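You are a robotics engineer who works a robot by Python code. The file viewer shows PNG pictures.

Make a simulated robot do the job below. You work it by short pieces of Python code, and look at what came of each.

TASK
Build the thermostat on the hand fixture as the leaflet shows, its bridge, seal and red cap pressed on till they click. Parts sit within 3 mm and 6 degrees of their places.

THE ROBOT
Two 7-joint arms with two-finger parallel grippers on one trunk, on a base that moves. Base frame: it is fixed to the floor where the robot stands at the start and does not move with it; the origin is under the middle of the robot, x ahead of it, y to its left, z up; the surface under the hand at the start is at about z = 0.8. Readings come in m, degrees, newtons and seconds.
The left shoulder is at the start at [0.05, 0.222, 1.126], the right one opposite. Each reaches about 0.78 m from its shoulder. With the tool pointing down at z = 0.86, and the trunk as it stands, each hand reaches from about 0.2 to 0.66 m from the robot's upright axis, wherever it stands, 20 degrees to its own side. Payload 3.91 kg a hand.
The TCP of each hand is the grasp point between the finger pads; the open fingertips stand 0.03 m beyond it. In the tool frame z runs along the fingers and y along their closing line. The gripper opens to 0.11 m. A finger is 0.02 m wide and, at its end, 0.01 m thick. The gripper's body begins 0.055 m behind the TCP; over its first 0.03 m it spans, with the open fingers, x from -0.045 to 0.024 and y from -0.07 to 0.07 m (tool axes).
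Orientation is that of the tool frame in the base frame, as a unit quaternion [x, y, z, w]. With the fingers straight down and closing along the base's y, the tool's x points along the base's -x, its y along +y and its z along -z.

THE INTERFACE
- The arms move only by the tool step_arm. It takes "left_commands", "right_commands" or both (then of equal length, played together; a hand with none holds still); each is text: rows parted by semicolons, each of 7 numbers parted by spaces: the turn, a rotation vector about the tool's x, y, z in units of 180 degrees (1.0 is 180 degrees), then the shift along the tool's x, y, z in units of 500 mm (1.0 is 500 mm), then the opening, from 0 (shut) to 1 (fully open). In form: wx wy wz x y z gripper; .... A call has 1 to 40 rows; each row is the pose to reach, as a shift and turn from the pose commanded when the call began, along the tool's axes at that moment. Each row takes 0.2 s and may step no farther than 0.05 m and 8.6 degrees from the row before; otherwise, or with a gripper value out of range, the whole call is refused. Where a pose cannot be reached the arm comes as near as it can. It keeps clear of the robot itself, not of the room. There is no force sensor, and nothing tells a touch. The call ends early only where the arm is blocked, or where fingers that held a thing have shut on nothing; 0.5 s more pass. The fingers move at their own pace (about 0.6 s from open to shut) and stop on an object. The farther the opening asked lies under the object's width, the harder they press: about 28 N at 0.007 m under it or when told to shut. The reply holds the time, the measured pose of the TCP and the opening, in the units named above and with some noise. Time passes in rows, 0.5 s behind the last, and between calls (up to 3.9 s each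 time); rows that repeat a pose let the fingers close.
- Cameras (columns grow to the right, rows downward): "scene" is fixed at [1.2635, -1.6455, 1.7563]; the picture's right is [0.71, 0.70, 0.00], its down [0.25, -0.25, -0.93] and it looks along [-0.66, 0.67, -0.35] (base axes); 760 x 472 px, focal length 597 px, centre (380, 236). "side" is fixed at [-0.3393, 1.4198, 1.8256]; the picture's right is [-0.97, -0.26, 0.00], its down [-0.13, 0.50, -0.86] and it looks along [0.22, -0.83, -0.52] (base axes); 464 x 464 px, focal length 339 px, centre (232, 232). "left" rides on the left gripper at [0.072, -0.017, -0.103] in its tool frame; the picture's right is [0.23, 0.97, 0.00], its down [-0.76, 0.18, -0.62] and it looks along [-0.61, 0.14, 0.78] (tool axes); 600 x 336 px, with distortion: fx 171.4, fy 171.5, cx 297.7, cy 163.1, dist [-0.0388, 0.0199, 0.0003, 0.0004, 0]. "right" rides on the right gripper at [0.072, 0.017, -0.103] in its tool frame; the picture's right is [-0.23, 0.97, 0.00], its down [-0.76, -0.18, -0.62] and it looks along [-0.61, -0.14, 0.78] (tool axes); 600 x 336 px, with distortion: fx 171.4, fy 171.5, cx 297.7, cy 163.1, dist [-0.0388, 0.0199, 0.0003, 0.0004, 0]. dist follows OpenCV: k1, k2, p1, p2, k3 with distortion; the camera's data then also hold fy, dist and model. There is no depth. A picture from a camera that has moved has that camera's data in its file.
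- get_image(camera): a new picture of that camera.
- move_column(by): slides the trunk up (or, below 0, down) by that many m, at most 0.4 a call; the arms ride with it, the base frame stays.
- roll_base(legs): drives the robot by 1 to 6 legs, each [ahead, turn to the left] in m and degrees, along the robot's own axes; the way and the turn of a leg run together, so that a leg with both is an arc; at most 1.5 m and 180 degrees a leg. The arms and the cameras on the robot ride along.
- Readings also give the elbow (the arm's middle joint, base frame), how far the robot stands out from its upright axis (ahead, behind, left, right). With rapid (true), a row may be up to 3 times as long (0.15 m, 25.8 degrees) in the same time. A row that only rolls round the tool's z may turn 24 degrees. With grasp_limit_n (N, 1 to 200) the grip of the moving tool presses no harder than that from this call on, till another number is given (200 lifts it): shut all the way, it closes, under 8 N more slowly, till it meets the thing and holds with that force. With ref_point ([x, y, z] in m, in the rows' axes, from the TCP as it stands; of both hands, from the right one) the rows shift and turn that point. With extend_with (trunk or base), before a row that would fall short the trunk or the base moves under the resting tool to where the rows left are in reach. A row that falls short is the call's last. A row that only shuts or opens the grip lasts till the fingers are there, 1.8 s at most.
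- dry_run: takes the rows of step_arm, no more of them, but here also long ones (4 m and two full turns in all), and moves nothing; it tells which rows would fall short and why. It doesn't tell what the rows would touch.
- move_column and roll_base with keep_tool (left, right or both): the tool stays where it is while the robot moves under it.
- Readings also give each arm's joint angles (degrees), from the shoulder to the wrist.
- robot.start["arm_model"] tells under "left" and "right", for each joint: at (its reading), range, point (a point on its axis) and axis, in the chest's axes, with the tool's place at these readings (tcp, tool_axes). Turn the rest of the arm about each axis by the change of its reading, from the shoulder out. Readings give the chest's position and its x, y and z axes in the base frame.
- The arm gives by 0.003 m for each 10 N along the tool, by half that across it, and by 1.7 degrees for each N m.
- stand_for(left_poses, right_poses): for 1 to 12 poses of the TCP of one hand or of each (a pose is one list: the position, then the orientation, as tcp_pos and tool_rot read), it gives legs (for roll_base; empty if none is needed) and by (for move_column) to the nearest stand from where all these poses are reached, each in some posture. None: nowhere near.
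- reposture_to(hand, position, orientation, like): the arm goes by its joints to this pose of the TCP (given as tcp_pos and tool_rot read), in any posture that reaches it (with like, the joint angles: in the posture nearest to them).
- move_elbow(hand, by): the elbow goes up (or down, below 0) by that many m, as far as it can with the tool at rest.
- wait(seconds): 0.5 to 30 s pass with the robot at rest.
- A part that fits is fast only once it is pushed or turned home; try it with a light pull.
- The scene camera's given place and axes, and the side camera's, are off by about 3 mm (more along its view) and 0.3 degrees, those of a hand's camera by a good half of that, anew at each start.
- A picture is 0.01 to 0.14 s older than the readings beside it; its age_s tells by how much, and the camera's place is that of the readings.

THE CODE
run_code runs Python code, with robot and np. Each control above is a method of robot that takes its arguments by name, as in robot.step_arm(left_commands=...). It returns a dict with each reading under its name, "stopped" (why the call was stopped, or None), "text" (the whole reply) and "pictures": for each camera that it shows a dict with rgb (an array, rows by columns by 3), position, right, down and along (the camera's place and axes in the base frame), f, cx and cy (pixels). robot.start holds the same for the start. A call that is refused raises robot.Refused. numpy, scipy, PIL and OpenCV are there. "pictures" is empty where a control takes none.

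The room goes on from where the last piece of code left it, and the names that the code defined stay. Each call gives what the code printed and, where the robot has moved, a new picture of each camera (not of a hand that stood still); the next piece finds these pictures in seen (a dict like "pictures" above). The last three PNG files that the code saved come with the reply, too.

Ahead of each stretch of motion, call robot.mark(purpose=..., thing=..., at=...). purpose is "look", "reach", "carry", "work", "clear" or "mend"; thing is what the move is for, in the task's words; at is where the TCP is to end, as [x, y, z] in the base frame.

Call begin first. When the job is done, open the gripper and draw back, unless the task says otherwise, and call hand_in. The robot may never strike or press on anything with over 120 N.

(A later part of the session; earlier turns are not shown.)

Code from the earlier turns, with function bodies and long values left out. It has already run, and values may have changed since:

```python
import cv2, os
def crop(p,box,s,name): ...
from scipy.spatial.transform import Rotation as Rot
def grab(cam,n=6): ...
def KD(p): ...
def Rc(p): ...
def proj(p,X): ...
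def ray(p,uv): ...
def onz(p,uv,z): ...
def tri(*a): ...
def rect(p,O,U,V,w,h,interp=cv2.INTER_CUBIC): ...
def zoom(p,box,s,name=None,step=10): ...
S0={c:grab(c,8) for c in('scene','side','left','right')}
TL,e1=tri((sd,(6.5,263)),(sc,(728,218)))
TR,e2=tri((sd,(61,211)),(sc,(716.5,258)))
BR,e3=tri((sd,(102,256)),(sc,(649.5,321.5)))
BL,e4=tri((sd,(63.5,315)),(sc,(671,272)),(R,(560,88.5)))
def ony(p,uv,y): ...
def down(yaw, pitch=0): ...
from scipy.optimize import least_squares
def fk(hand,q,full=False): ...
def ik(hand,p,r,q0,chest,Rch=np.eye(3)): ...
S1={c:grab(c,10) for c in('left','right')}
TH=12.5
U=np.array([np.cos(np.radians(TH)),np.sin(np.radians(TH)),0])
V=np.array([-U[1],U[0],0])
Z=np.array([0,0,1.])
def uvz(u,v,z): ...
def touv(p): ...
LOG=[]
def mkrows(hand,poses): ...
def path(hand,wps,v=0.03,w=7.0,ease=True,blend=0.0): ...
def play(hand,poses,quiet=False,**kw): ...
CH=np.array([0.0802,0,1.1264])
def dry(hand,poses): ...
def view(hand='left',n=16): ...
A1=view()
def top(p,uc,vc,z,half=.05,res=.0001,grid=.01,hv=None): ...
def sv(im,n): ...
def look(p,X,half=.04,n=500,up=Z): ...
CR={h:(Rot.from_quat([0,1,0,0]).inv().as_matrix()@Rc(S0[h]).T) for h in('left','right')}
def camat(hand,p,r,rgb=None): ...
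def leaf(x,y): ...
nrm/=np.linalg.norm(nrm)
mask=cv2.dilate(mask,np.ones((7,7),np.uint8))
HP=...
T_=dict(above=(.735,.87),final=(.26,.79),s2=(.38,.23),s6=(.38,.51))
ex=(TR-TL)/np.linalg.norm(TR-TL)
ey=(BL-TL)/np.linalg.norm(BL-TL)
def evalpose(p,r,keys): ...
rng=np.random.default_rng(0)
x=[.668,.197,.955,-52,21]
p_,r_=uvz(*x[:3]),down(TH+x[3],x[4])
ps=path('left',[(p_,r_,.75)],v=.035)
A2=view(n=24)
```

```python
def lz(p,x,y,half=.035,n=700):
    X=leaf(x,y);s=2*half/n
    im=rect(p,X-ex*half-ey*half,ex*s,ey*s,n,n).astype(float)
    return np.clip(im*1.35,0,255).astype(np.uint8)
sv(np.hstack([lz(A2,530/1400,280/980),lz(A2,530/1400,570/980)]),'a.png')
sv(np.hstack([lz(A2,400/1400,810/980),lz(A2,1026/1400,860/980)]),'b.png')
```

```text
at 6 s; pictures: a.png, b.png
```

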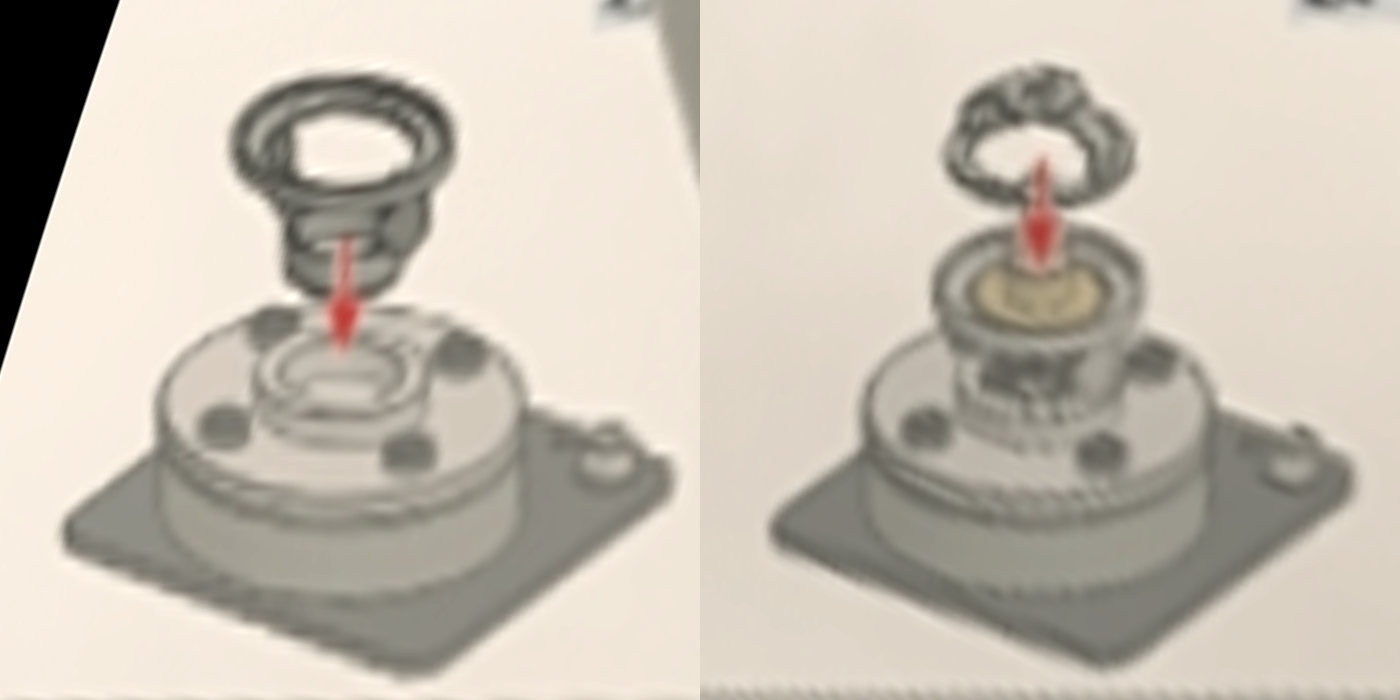

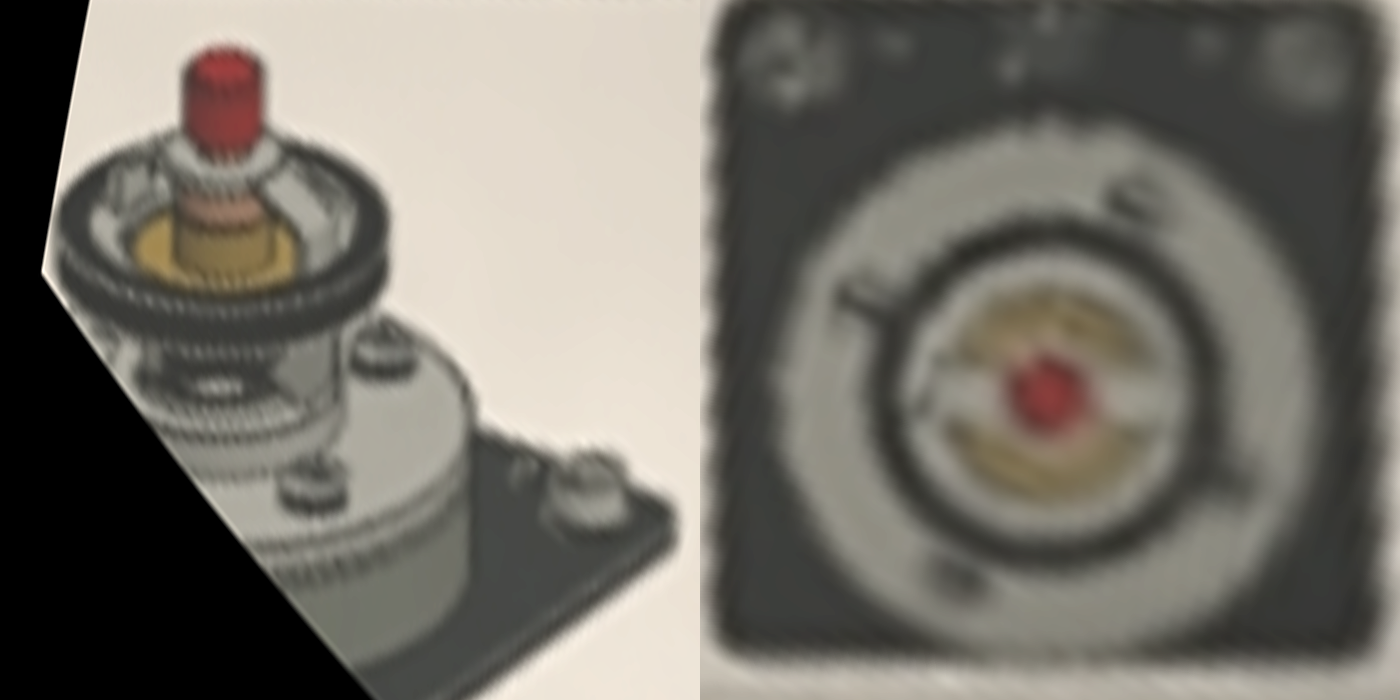

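```python
p_=uvz(.634,.232,.905)
robot.mark(purpose='reach',thing='frame',at=list(uvz(.634,.232,.87)))
r=play('left',path('left',[(p_,down(TH),.66)],v=.03))
A3=view(n=24)
zoom(A3,(230,60,370,180),8,'a.png',10)
sv(top(A3,.634,.232,.849,.045,.0001),'b.png')
```

```text
t 8.0 cmd uvz [0.634 0.232 0.905] err mm [0.2 0.2 0.6] fk err [1.2 0.7 1.4] rot err [0.22 0.14 0.13] gap 0.0735 q [-56.1, 136.2, 27.2, 83.6, 122.4, -59.3, 29.7] chest [0.0807, -0.0003, 1.1265]
at 8 s; pictures: scene, left, side, a.png, b.png
```

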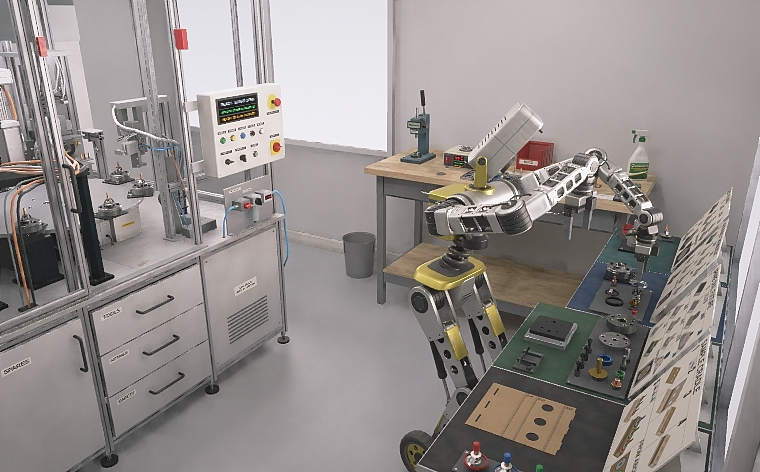

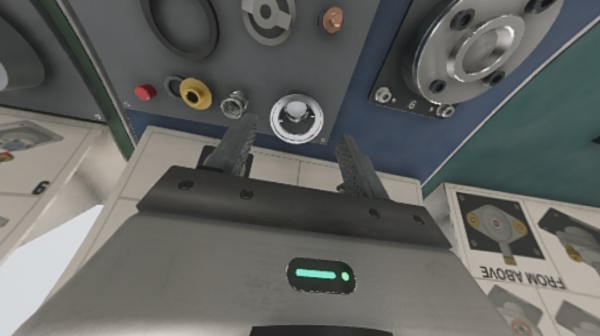

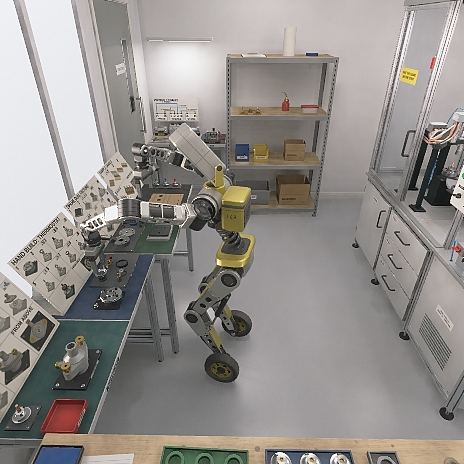

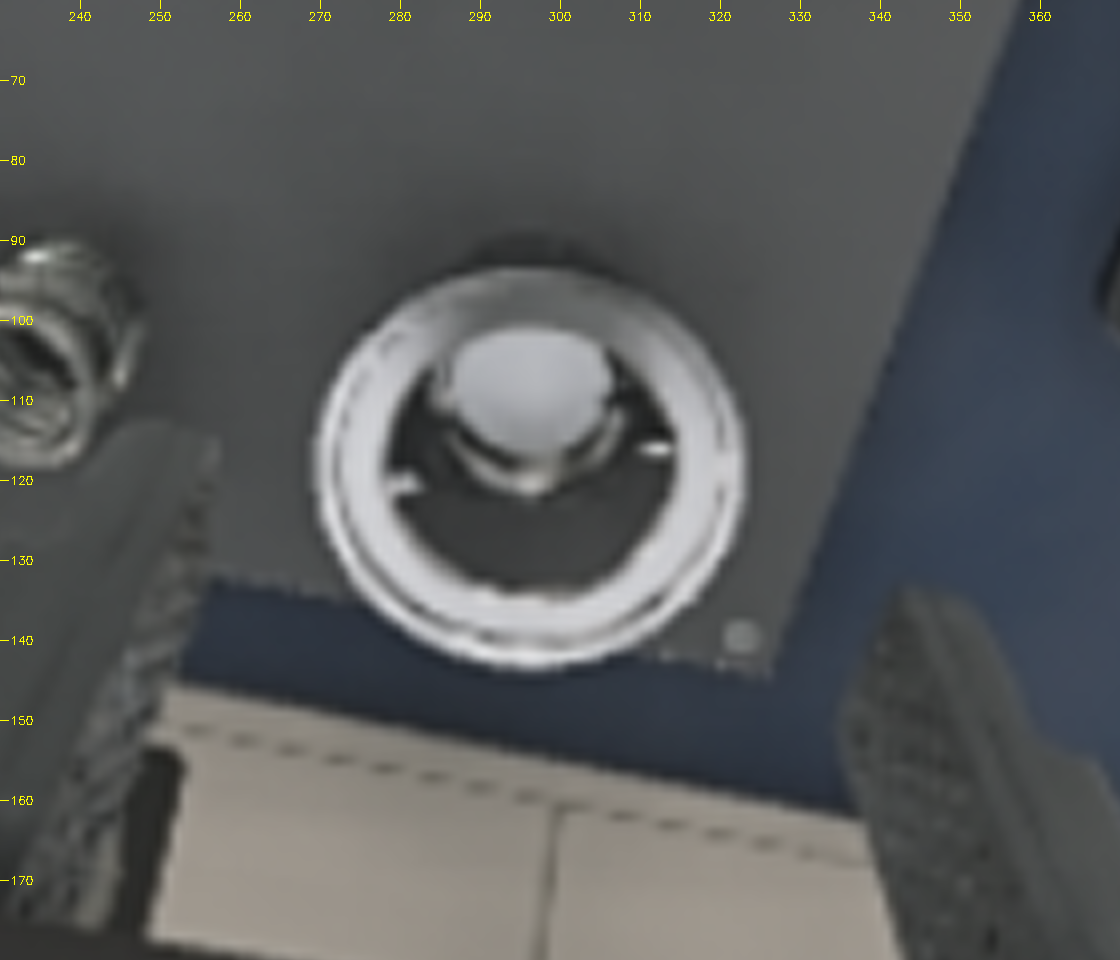

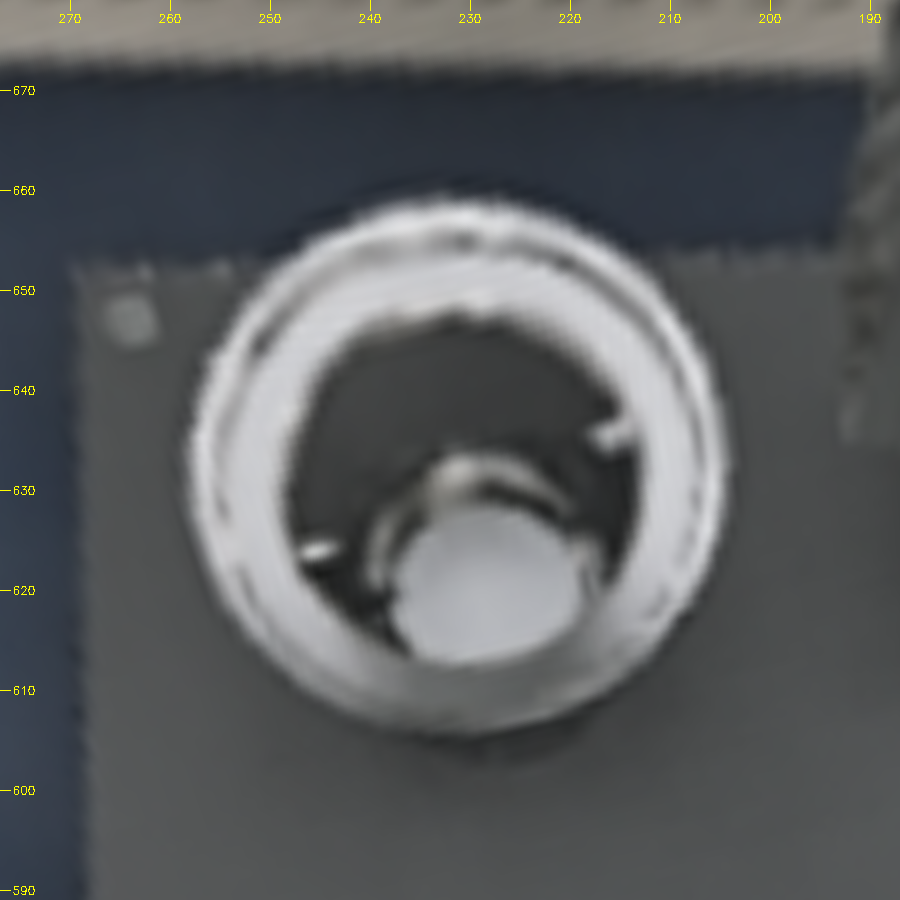

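```python
def enh(im,lo=20,hi=130,g=1.0): return (np.clip((im.astype(float)-lo)/(hi-lo),0,1)**g*255).astype(np.uint8)
A3['rgb']=grab('left',60)['rgb']
sv(np.hstack([enh(top(A3,.627,.231,.84,.03,.00009),25,110),enh(top(A2,.630,.234,.84,.03,.00009),25,110)]),'a.png')
X=uvz(.633,.231,.83)
R1=grab('right',30);sc=grab('scene',20);sd=grab('side',20)
sv(enh(np.vstack([np.hstack([look(sc,X,.035),look(S0['side'],X,.035),look(S0['right'],X,.035)]),np.hstack([look(R1,X,.035),look(A1,X,.035),look(A3,X,.035)])]),20,170),'b.png')
sv(top(A3,.59,.22,.82,.1,.0003,.02,.21),'c.png')
```

```text
at 8 s; pictures: a.png, b.png, c.png
```

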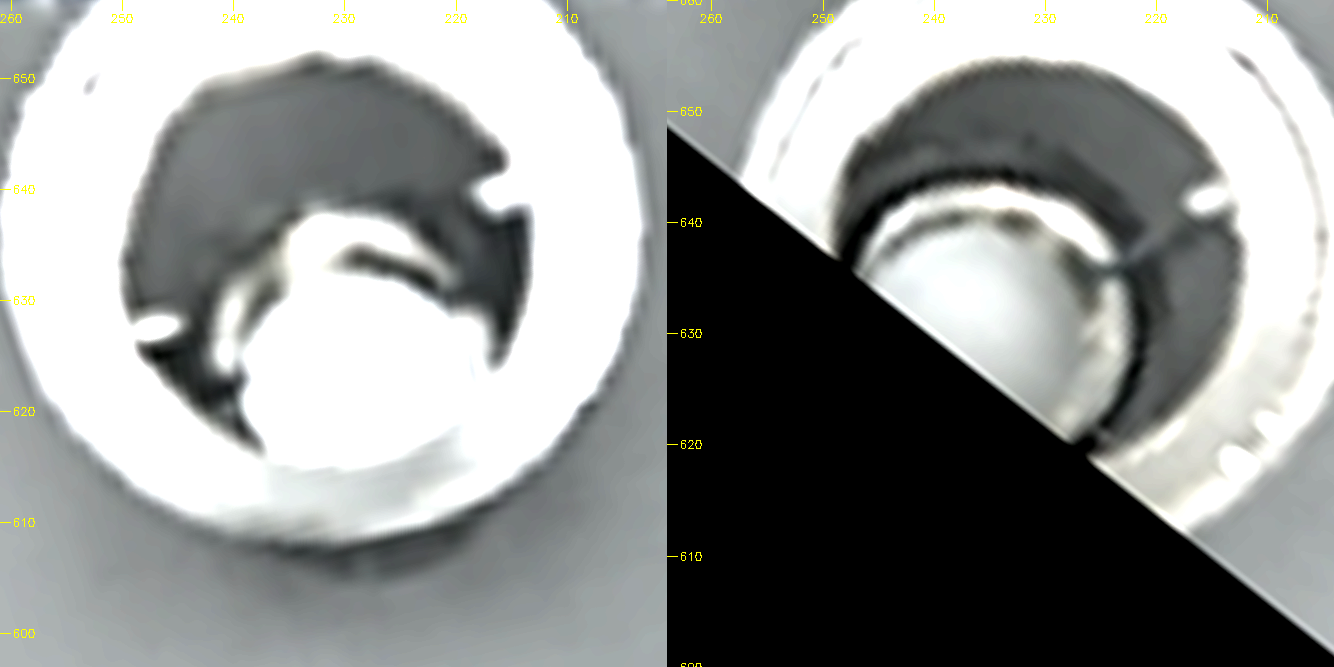

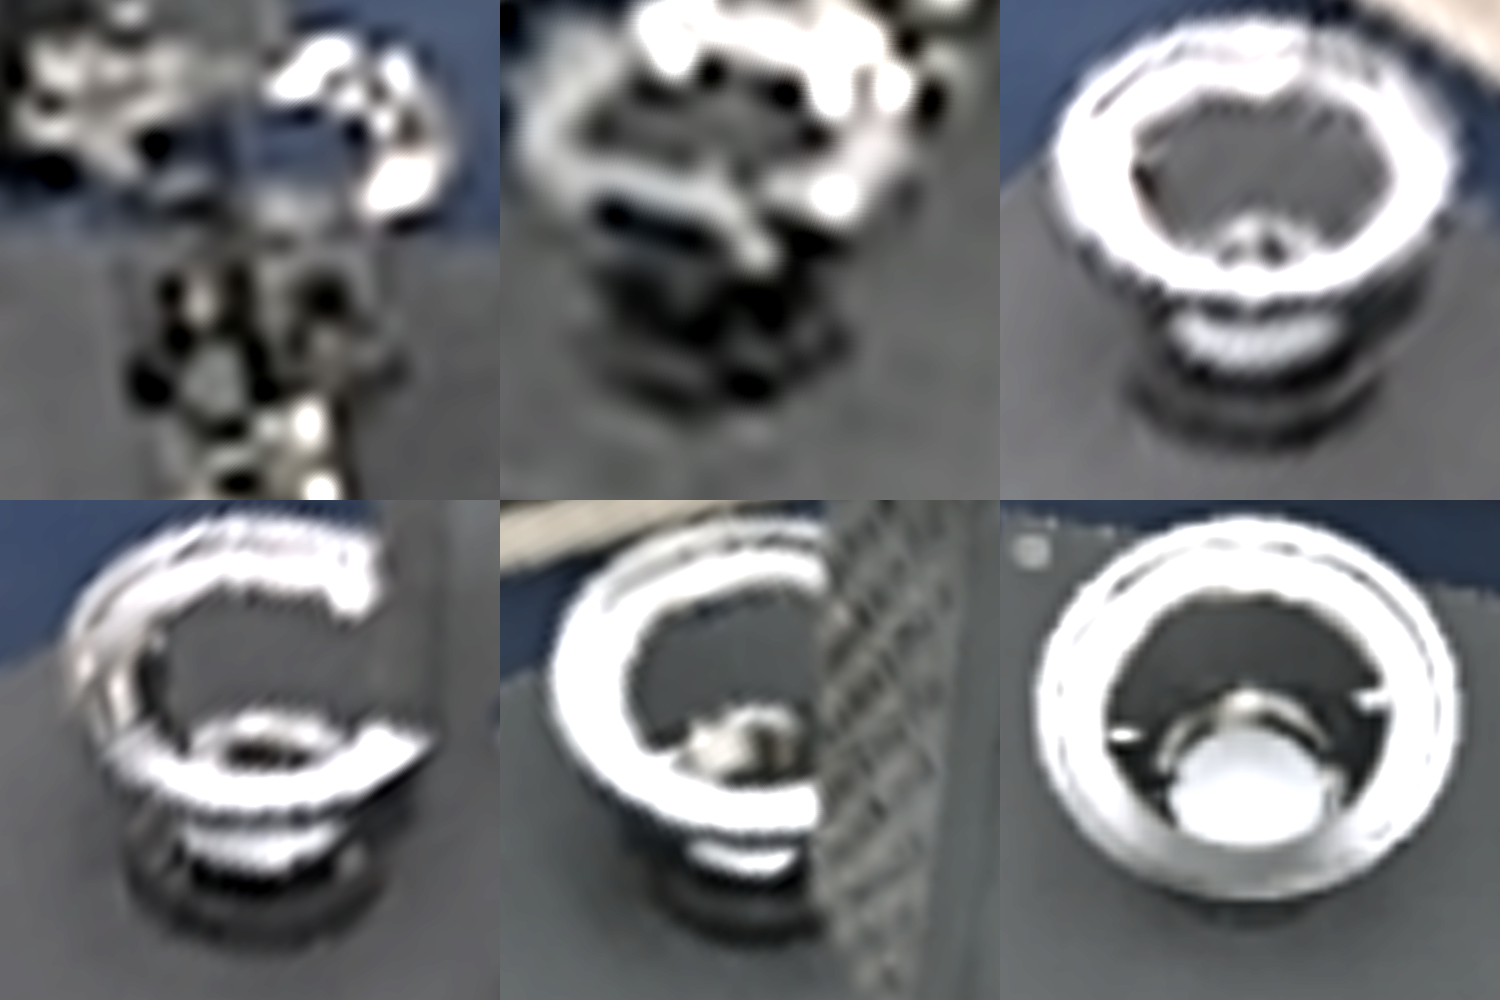

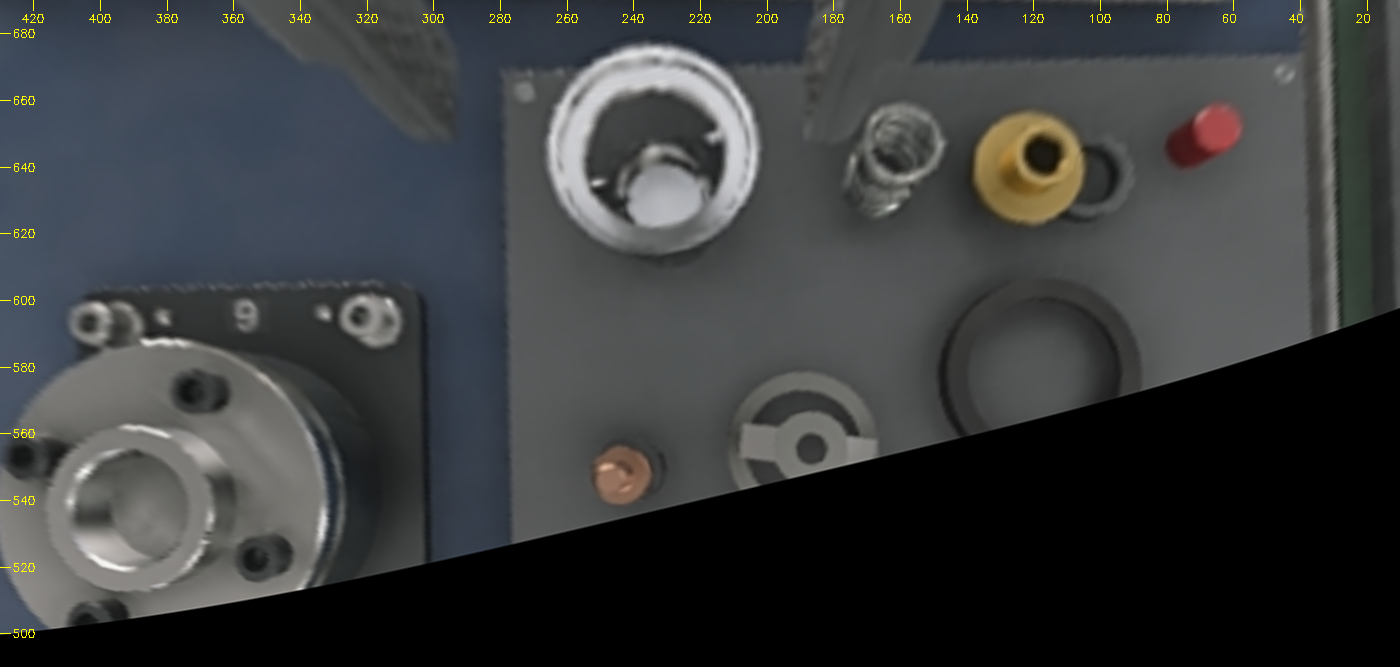

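```python
from scipy.ndimage import map_coordinates,gaussian_filter1d
for p in(A1,A2,A3):
    c=p['cmd'];rd=p['read'];mr=Rot.from_quat(rd['left_tool_rot']);fp,fr=fk('left',rd['left_joint angles'])
    rc=Rot.from_matrix(Rc(p).T@CR['left'].T)
    print('cam in cmd',c[1].inv().apply(p['position']-c[0])*1000,'in read',mr.inv().apply(p['position']-rd['left_tcp_pos'])*1000,'in fk',fr.inv().apply(p['position']-fp-CH)*1000)
    print('   rot cam',np.degrees((rc*c[1].inv()).as_rotvec()).round(2),'read',np.degrees((mr*c[1].inv()).as_rotvec()).round(2),'fk',np.degrees((fr*c[1].inv()).as_rotvec()).round(2))
def circ(p,u,v,z,r,w=2.0,ang=None,sign=0,ch=None,fixr=False,it=3,n=72):
    """fit a horizontal circle (mm, bench axes) to the strongest radial edge. ang: list of (a0,a1) deg, 0=+u, 90=+v"""
    a=np.radians(np.arange(n)*360/n)
    if ang is not None: a=np.concatenate([np.radians(np.arange(a0,a1+.1,360/n)) for a0,a1 in ang])
    img=p['rgb'].astype(float)
    if ch is not None: img=(img@np.array(ch,float))[...,None]
    for k in range(it):
        rr=r+np.arange(-w-.5,w+.501,.1)
        X=((u+rr[None]*np.cos(a)[:,None])[...,None]*U+(v+rr[None]*np.sin(a)[:,None])[...,None]*V+z*Z)/1000
        m=proj(p,X)
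        I=np.stack([map_coordinates(img[...,c],[m[...,1],m[...,0]],order=3,mode='nearest') for c in range(img.shape[2])],-1)
        G=gaussian_filter1d(I,2.5,axis=1,order=1)
        g=np.linalg.norm(G,axis=2) if sign==0 else sign*G.mean(2)
        g=g[:,5:-5];j=g.argmax(1);re=rr[5:-5][j];st=g.max(1)
        ok=(j>0)&(j<g.shape[1]-1)&(st>.25*np.median(st))&(m[:,:,1].min(1)>0)
        pu=u+re*np.cos(a);pv=v+re*np.sin(a)
        f=lambda x:(np.hypot(pu-x[0],pv-x[1])-(r if fixr else x[2]))[ok]
        s=least_squares(f,[u,v,r],loss='soft_l1',f_scale=.15)
        u,v=s.x[:2]
        if not fixr: r=s.x[2]
        w=max(w*.7,.9)
    return dict(u=u,v=v,z=z,r=r,mad=np.median(np.abs(s.fun)),n=int(ok.sum()),pts=np.c_[pu,pv][ok],px=proj(p,uvz(u,v,z)/1000),edge=proj(p,(pu[ok,None]*U+pv[ok,None]*V+z*Z)/1000))
def showc(p,c,half=None,n=400):
    half=half or c['r']*1.35+2
    res=2*half/n
    im=top(p,c['u']/1000,c['v']/1000,c['z']/1000,half/1000,res/1000,0)[:n,:n].copy()
    for pu,pv in c['pts']: cv2.circle(im,(int(round((c['v']+half-pv)/res)),int(round((c['u']+half-pu)/res))),1,(0,255,0),-1)
    cv2.drawMarker(im,(n//2,n//2),(255,0,0),0,10,1)
    cv2.putText(im,'%.1f %.1f z%.0f r%.2f'%(c['u'],c['v'],c['z'],c['r']),(4,14),0,.45,(255,255,0),1)
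    return im
def sheet(ims,k=4):
    ims=list(ims)
    while len(ims)%k: ims.append(np.zeros_like(ims[0]))
    return np.vstack([np.hstack(ims[i:i+k]) for i in range(0,len(ims),k)])
VW=dict(A1=A1,A2=A2,A3=A3,L1=S1['left'],R1=S1['right'])
OB={}
def ob(vn,name,*a,**k):
    c=circ(VW[vn],*a,**k);OB[vn,name]=c;im=showc(VW[vn],c,n=300);cv2.putText(im,vn+' '+name,(4,292),0,.45,(255,255,0),1);return im
yel=(1,0,-1);red=(1,-1,0)
ims=[ob('A3','flange',632.6,231.3,849,26.6,sign=-1,ang=[(-140,140)]),ob('A1','flange',633,231,849,26.6,sign=-1,ang=[(-30,170)]),ob('A2','flange',633,231,849,26.6,sign=-1,ang=[(-130,50)]),ob('R1','flange',634,232,849,26.6,w=3,sign=-1),ob('L1','flange',634,231,849,26.6,w=4,sign=-1),
ob('A3','disc',640,121.5,820,16.5,sign=-1,ch=yel,ang=[(0,290)]),ob('A1','disc',640,119.5,820,16.5,w=3,sign=-1,ch=yel,ang=[(10,260)]),ob('A2','disc',641,121.5,820,16.5,w=3,sign=-1,ch=yel,ang=[(-20,240)]),ob('R1','disc',641,121.5,820,16.5,w=3,sign=-1,ch=yel,ang=[(90,350)]),
ob('A1','fixtop',541,363.5,840,45,sign=0,ang=[(-30,20),(60,280)]),
ob('A3','cap',648,69,825,6.5,w=3,sign=-1,ch=(0,1,0)),ob('A1','cap',649,67,825,6.5,w=3,sign=-1,ch=(1,0,0)),ob('A2','cap',649,68,825,6.5,w=3,sign=-1,ch=(1,0,0))]
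sv(sheet(ims,5),'a.png')
```

```text
cam in cmd [  72.7369  -17.8559 -102.8   ] in read [  72.2205  -18.7495 -104.7606] in fk [  73.5071  -17.9738 -103.9715]
   rot cam [-0.04  0.08 -0.31] read [-0.01  0.11 -0.1 ] fk [-0.13  0.09 -0.27]
cam in cmd [  72.0743  -17.1366 -104.8963] in read [  71.8318  -17.588  -104.9346] in fk [  73.0109  -17.7892 -104.2035]
   rot cam [ 0.22 -0.02  0.12] read [0.17 0.01 0.18] fk [ 0.12 -0.03  0.08]
cam in cmd [  72.974   -17.0327 -104.3   ] in read [  73.3722  -16.6712 -103.6574] in fk [  74.3535  -17.122  -102.875 ]
   rot cam [0.26 0.26 0.11] read [0.22 0.14 0.13] fk [0.24 0.13 0.09]
at 8 s; pictures: a.png
```

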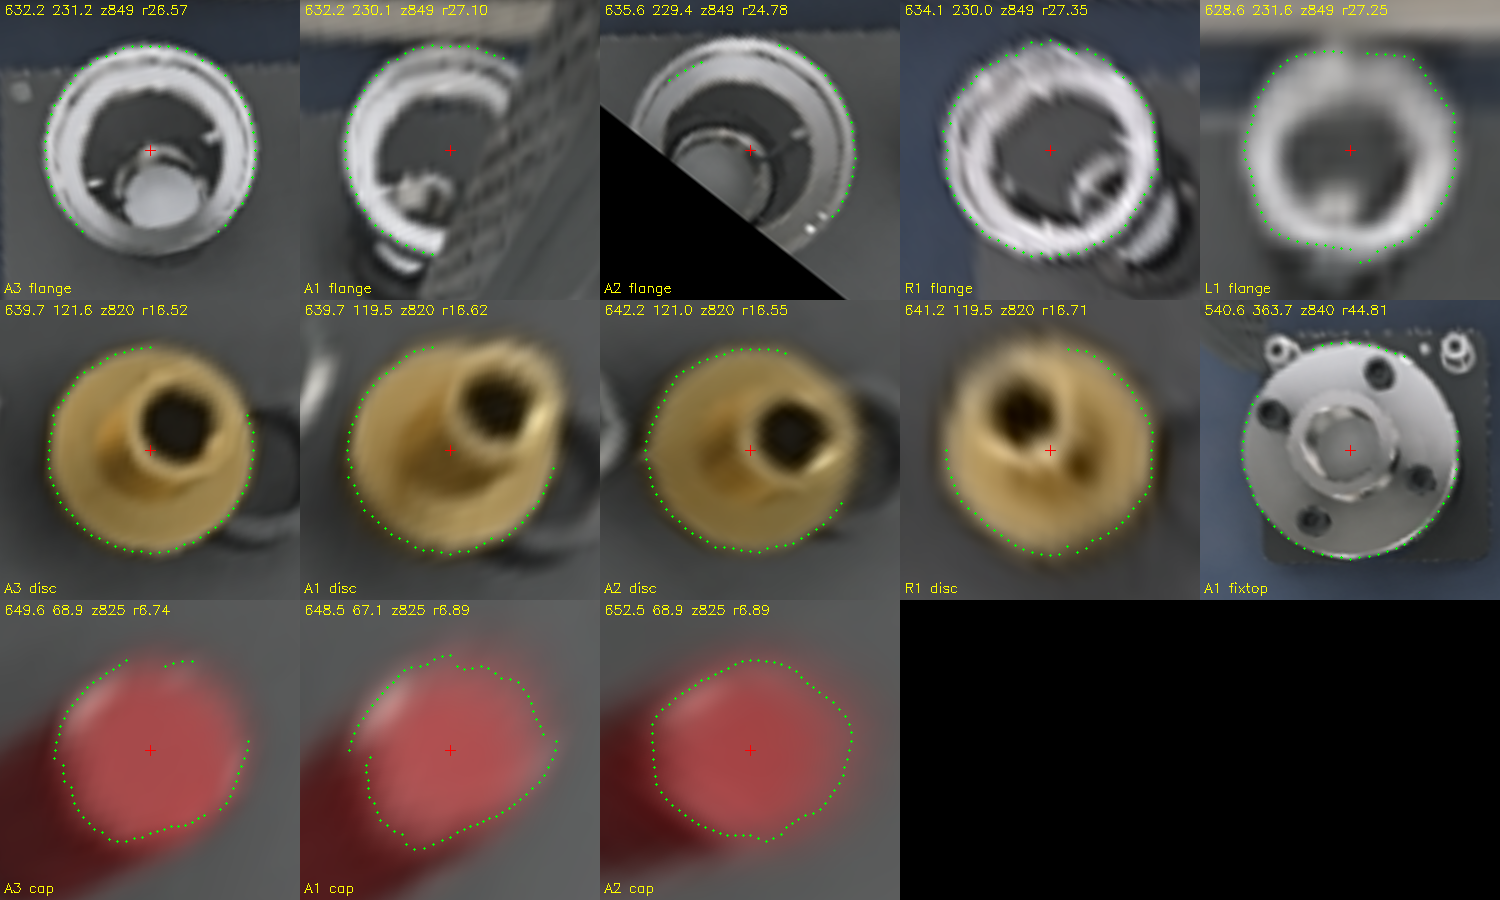

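```python
def toolcam(p,t=None,hand='left'):
    c=camat(hand,np.zeros(3),Rot.identity(),p['rgb'])
    if t is not None: c['position']=np.array(t)
    return c
def draw(im,p,box,s,X,col=(0,255,0),closed=False):
    m=(proj(p,np.array(X))-box[:2])*s
    cv2.polylines(im,[np.round(m*16).astype(np.int32)],closed,col,1,cv2.LINE_AA,4)
ims=[]
for p in(A3,A1):
    g=p['read']['left_finger_gap'];c=toolcam(p);box=(195,95,405,205);s=7
    im=enh(zoom(p,box,s),30,150)
    for sg in(-1,1):
        y=sg*g/2
        draw(im,c,box,s,[(.01,y,-.03),(.01,y,.03),(-.01,y,.03),(-.01,y,-.03)])
        draw(im,c,box,s,[(.01,y,.03),(.01,y+sg*.01,.03),(.01,y+sg*.01,-.03)],(255,0,0))
    ims.append(im)
sv(np.vstack(ims),'a.png')
sv(np.hstack([top(A3,.55,.36,.85,.06,.00017),top(A1,.55,.36,.85,.06,.00017)]),'b.png')
```

```text
at 8 s; pictures: a.png, b.png
```

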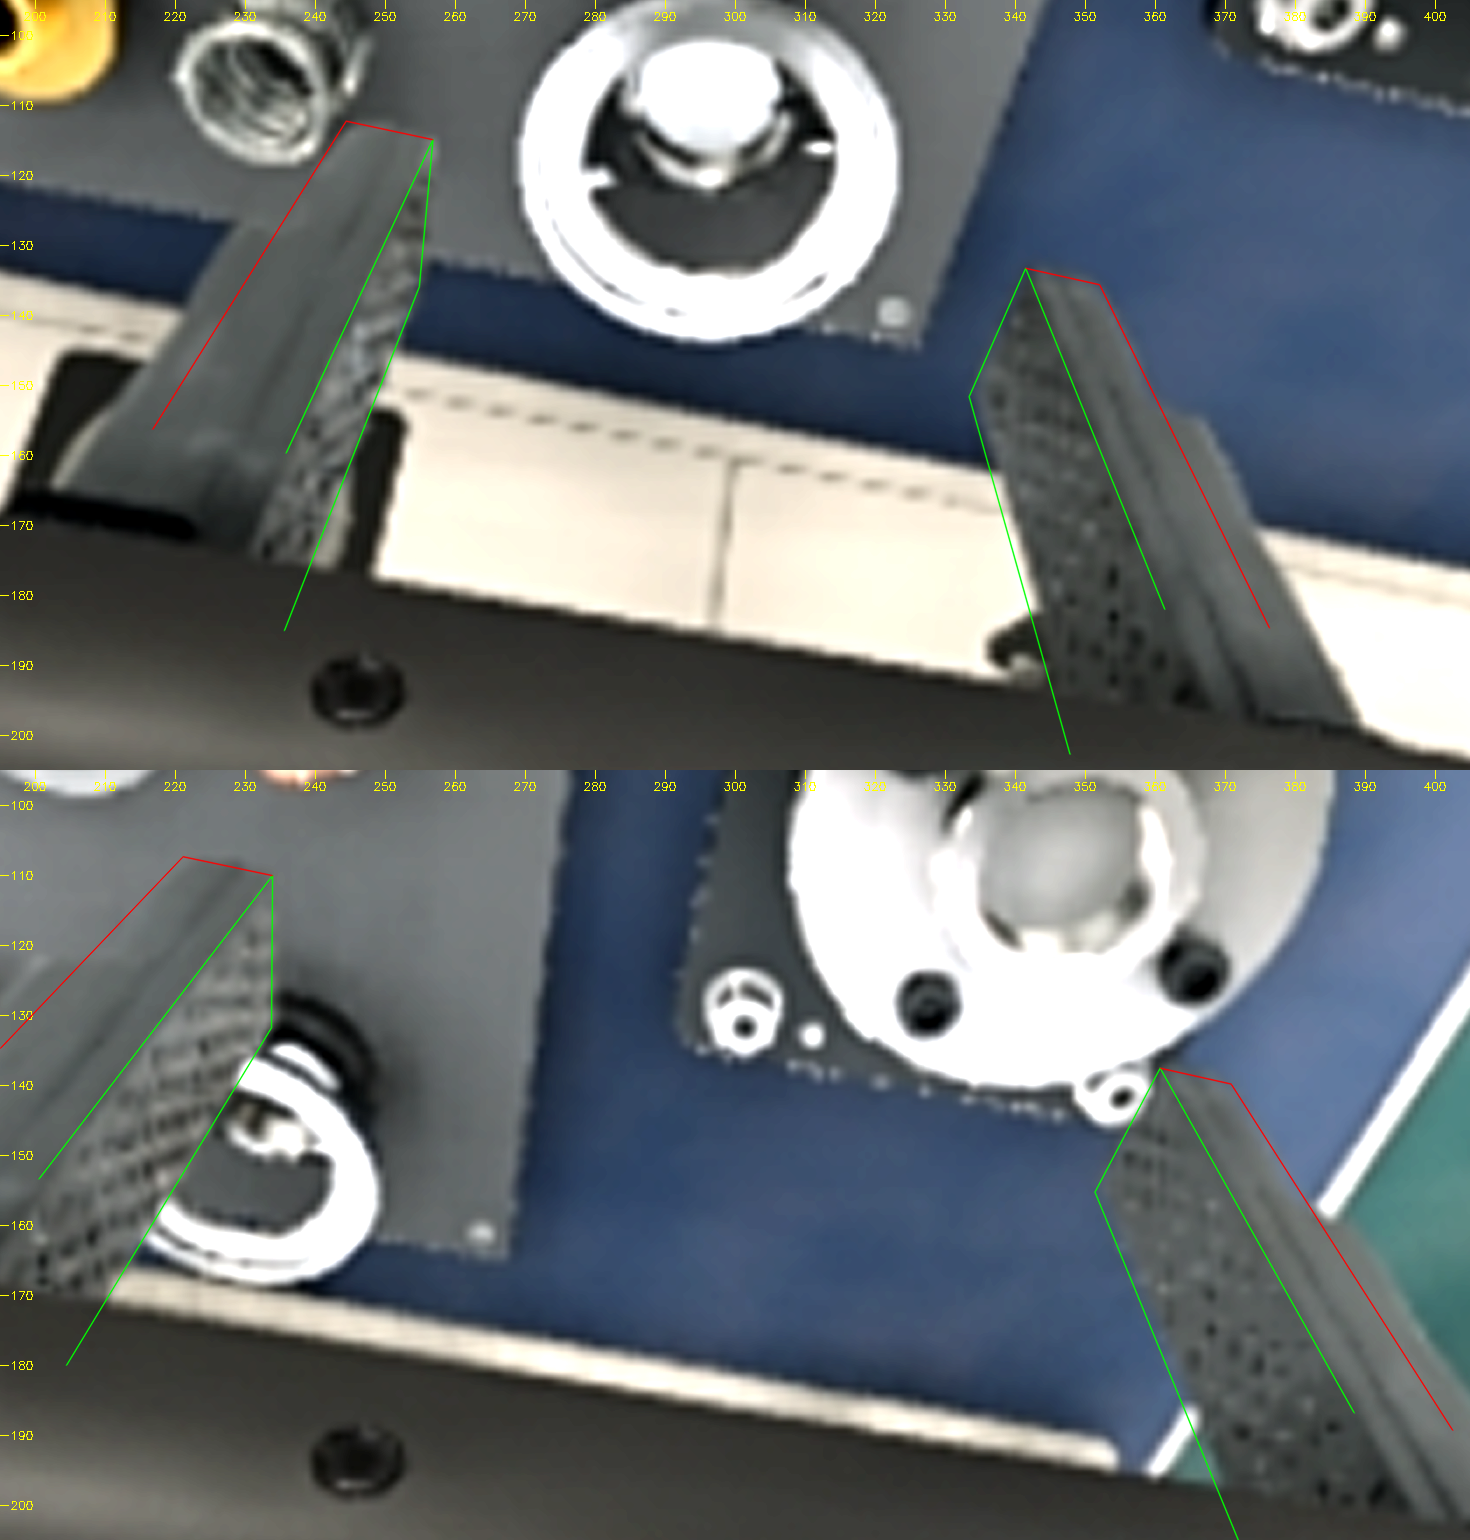

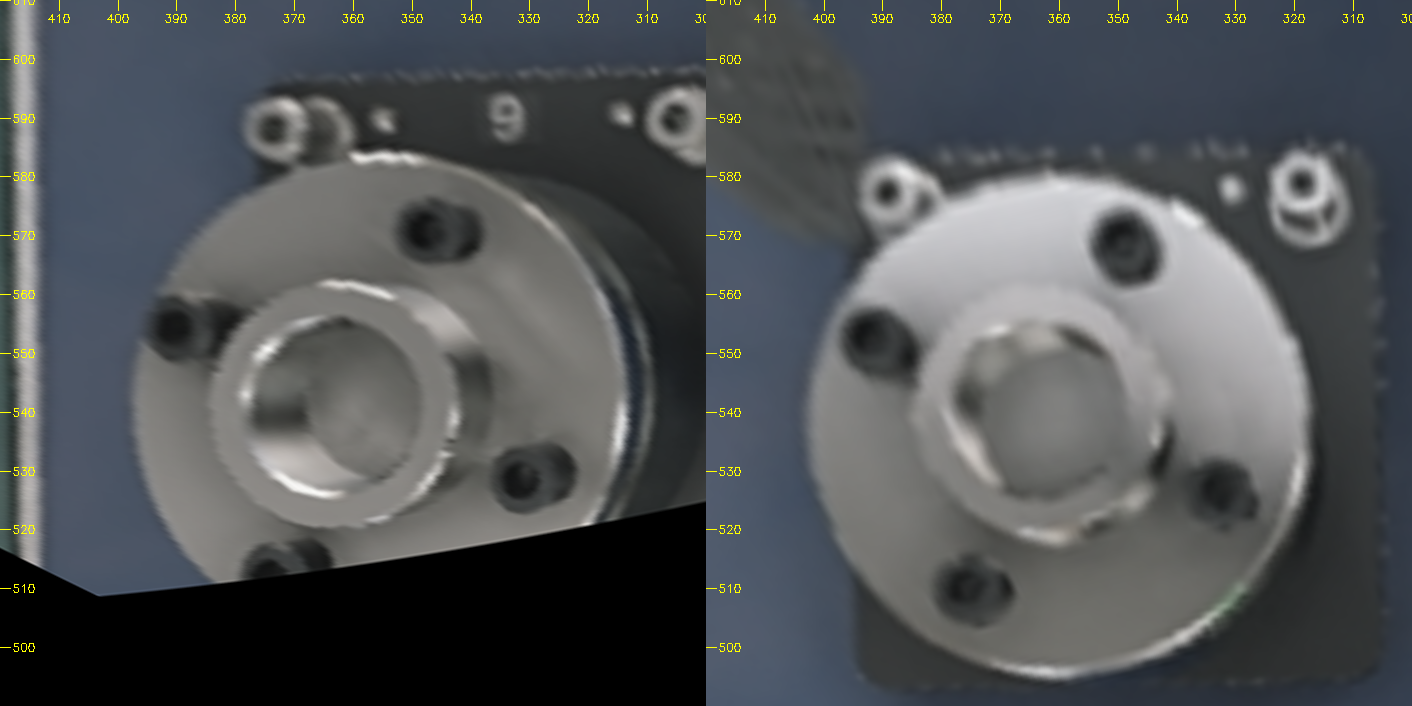

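```python
def rz(p,u,v,z0,z1):
    c=touv(p['position'])*1000;f=(c[2]-z1)/(c[2]-z0);return c[0]+(u-c[0])*f,c[1]+(v-c[1])*f,z1
ims=[ob('A2','flange',634.5,231.5,849,26.8,w=1.5,sign=-1,ang=[(-130,50)],fixr=True),
ob('A3','fixtop',*rz(A3,541,355,850,841),44.6,sign=-1,ang=[(-30,120),(230,300)]),
ob('A3','nest',541.3,363,850,20.7,w=1.5,sign=-1,ang=[(-20,20),(60,300)]),
ob('A1','nest',540.5,364,850,20.7,w=1.5,sign=-1,ang=[(40,130),(-70,-20)]),
ob('A3','s1',*rz(A3,570.7,347.7,850,845),2.6,w=1,sign=1),ob('A1','s1',*rz(A1,568.7,348.7,850,845),2.6,w=1,sign=1),
ob('A3','s2',*rz(A3,554.3,390,850,845),2.6,w=1,sign=1),ob('A1','s2',*rz(A1,552.3,391.6,850,845),2.6,w=1,sign=1),
ob('A3','s3',*rz(A3,528.3,331,850,845),2.6,w=1,sign=1),ob('A1','s3',*rz(A1,526.5,332.6,850,845),2.6,w=1,sign=1),
ob('A1','s4',*rz(A1,510,375,850,845),2.6,w=1,sign=1),
ob('A3','b1',*rz(A3,588,373.4,850,820),2.8,w=1,sign=1),ob('A1','b1',*rz(A1,577.3,389.2,850,820),2.6,w=1,sign=1),
ob('A3','b2',*rz(A3,590,305,850,820),2.8,w=1,sign=1),ob('A1','b2',*rz(A1,578.8,318.7,850,820),2.6,w=1,sign=1),
ob('A3','p2',*rz(A3,590.7,314.3,850,811),2.2,w=1,sign=-1),ob('A1','p2',*rz(A1,577.8,330.6,850,811),2.2,w=1,sign=-1),
ob('A3','p1',*rz(A3,589.6,354.7,850,811),2.2,w=1,sign=-1),
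ob('A3','t1',*rz(A3,647,264,849,811),3,w=1,sign=-1),ob('A1','t1',*rz(A1,667.5,275.7,810,811),3,w=1,sign=-1),
ob('A3','dhole',*rz(A3,643.5,117.3,820,829),5.3,w=1.5,sign=1),ob('A1','dhole',*rz(A1,646,112.3,820,829),5.3,w=1.5,sign=1),ob('A2','dhole',*rz(A2,644.2,114.8,820,829),5.3,w=1.5,sign=1),ob('R1','dhole',*rz(VW['R1'],646.3,124,820,829),5.3,w=1.5,sign=1),
ob('A3','bhole',*rz(A3,555.3,186.7,820,830),4.2,w=1.5,sign=1),ob('A1','bhole',*rz(A1,562.5,176.8,810,830),4.2,w=1.5,sign=1),ob('R1','bhole',556,188,830,4.2,w=3,sign=1),
ob('A1','etop',*rz(A1,564,228,810,853),3.7,w=1,sign=-1,ch=red,ang=[(-130,40)]),
ob('A3','t2',*rz(A3,668,44.5,820,811),3,w=1,sign=-1),ob('A1','t2',*rz(A1,674,33.5,810,811),3,w=1,sign=-1),
ob('A1','seal',*rz(A1,580.5,107.5,810,818),29.5,w=2,sign=1,ang=[(-140,20)]),ob('A3','seal',577,117,818,29.5,w=2.5,sign=1,ang=[(-90,10)],fixr=True),ob('A2','seal',578,116,818,29.5,w=3,sign=1,ang=[(-180,-10)]),ob('R1','seal',578,115,818,29.5,w=3,sign=1,ang=[(-40,130)]),
]
sv(cv2.resize(sheet(ims,7),None,fx=.75,fy=.75,interpolation=cv2.INTER_AREA),'a.png')
```

```text
at 8 s; pictures: a.png
```

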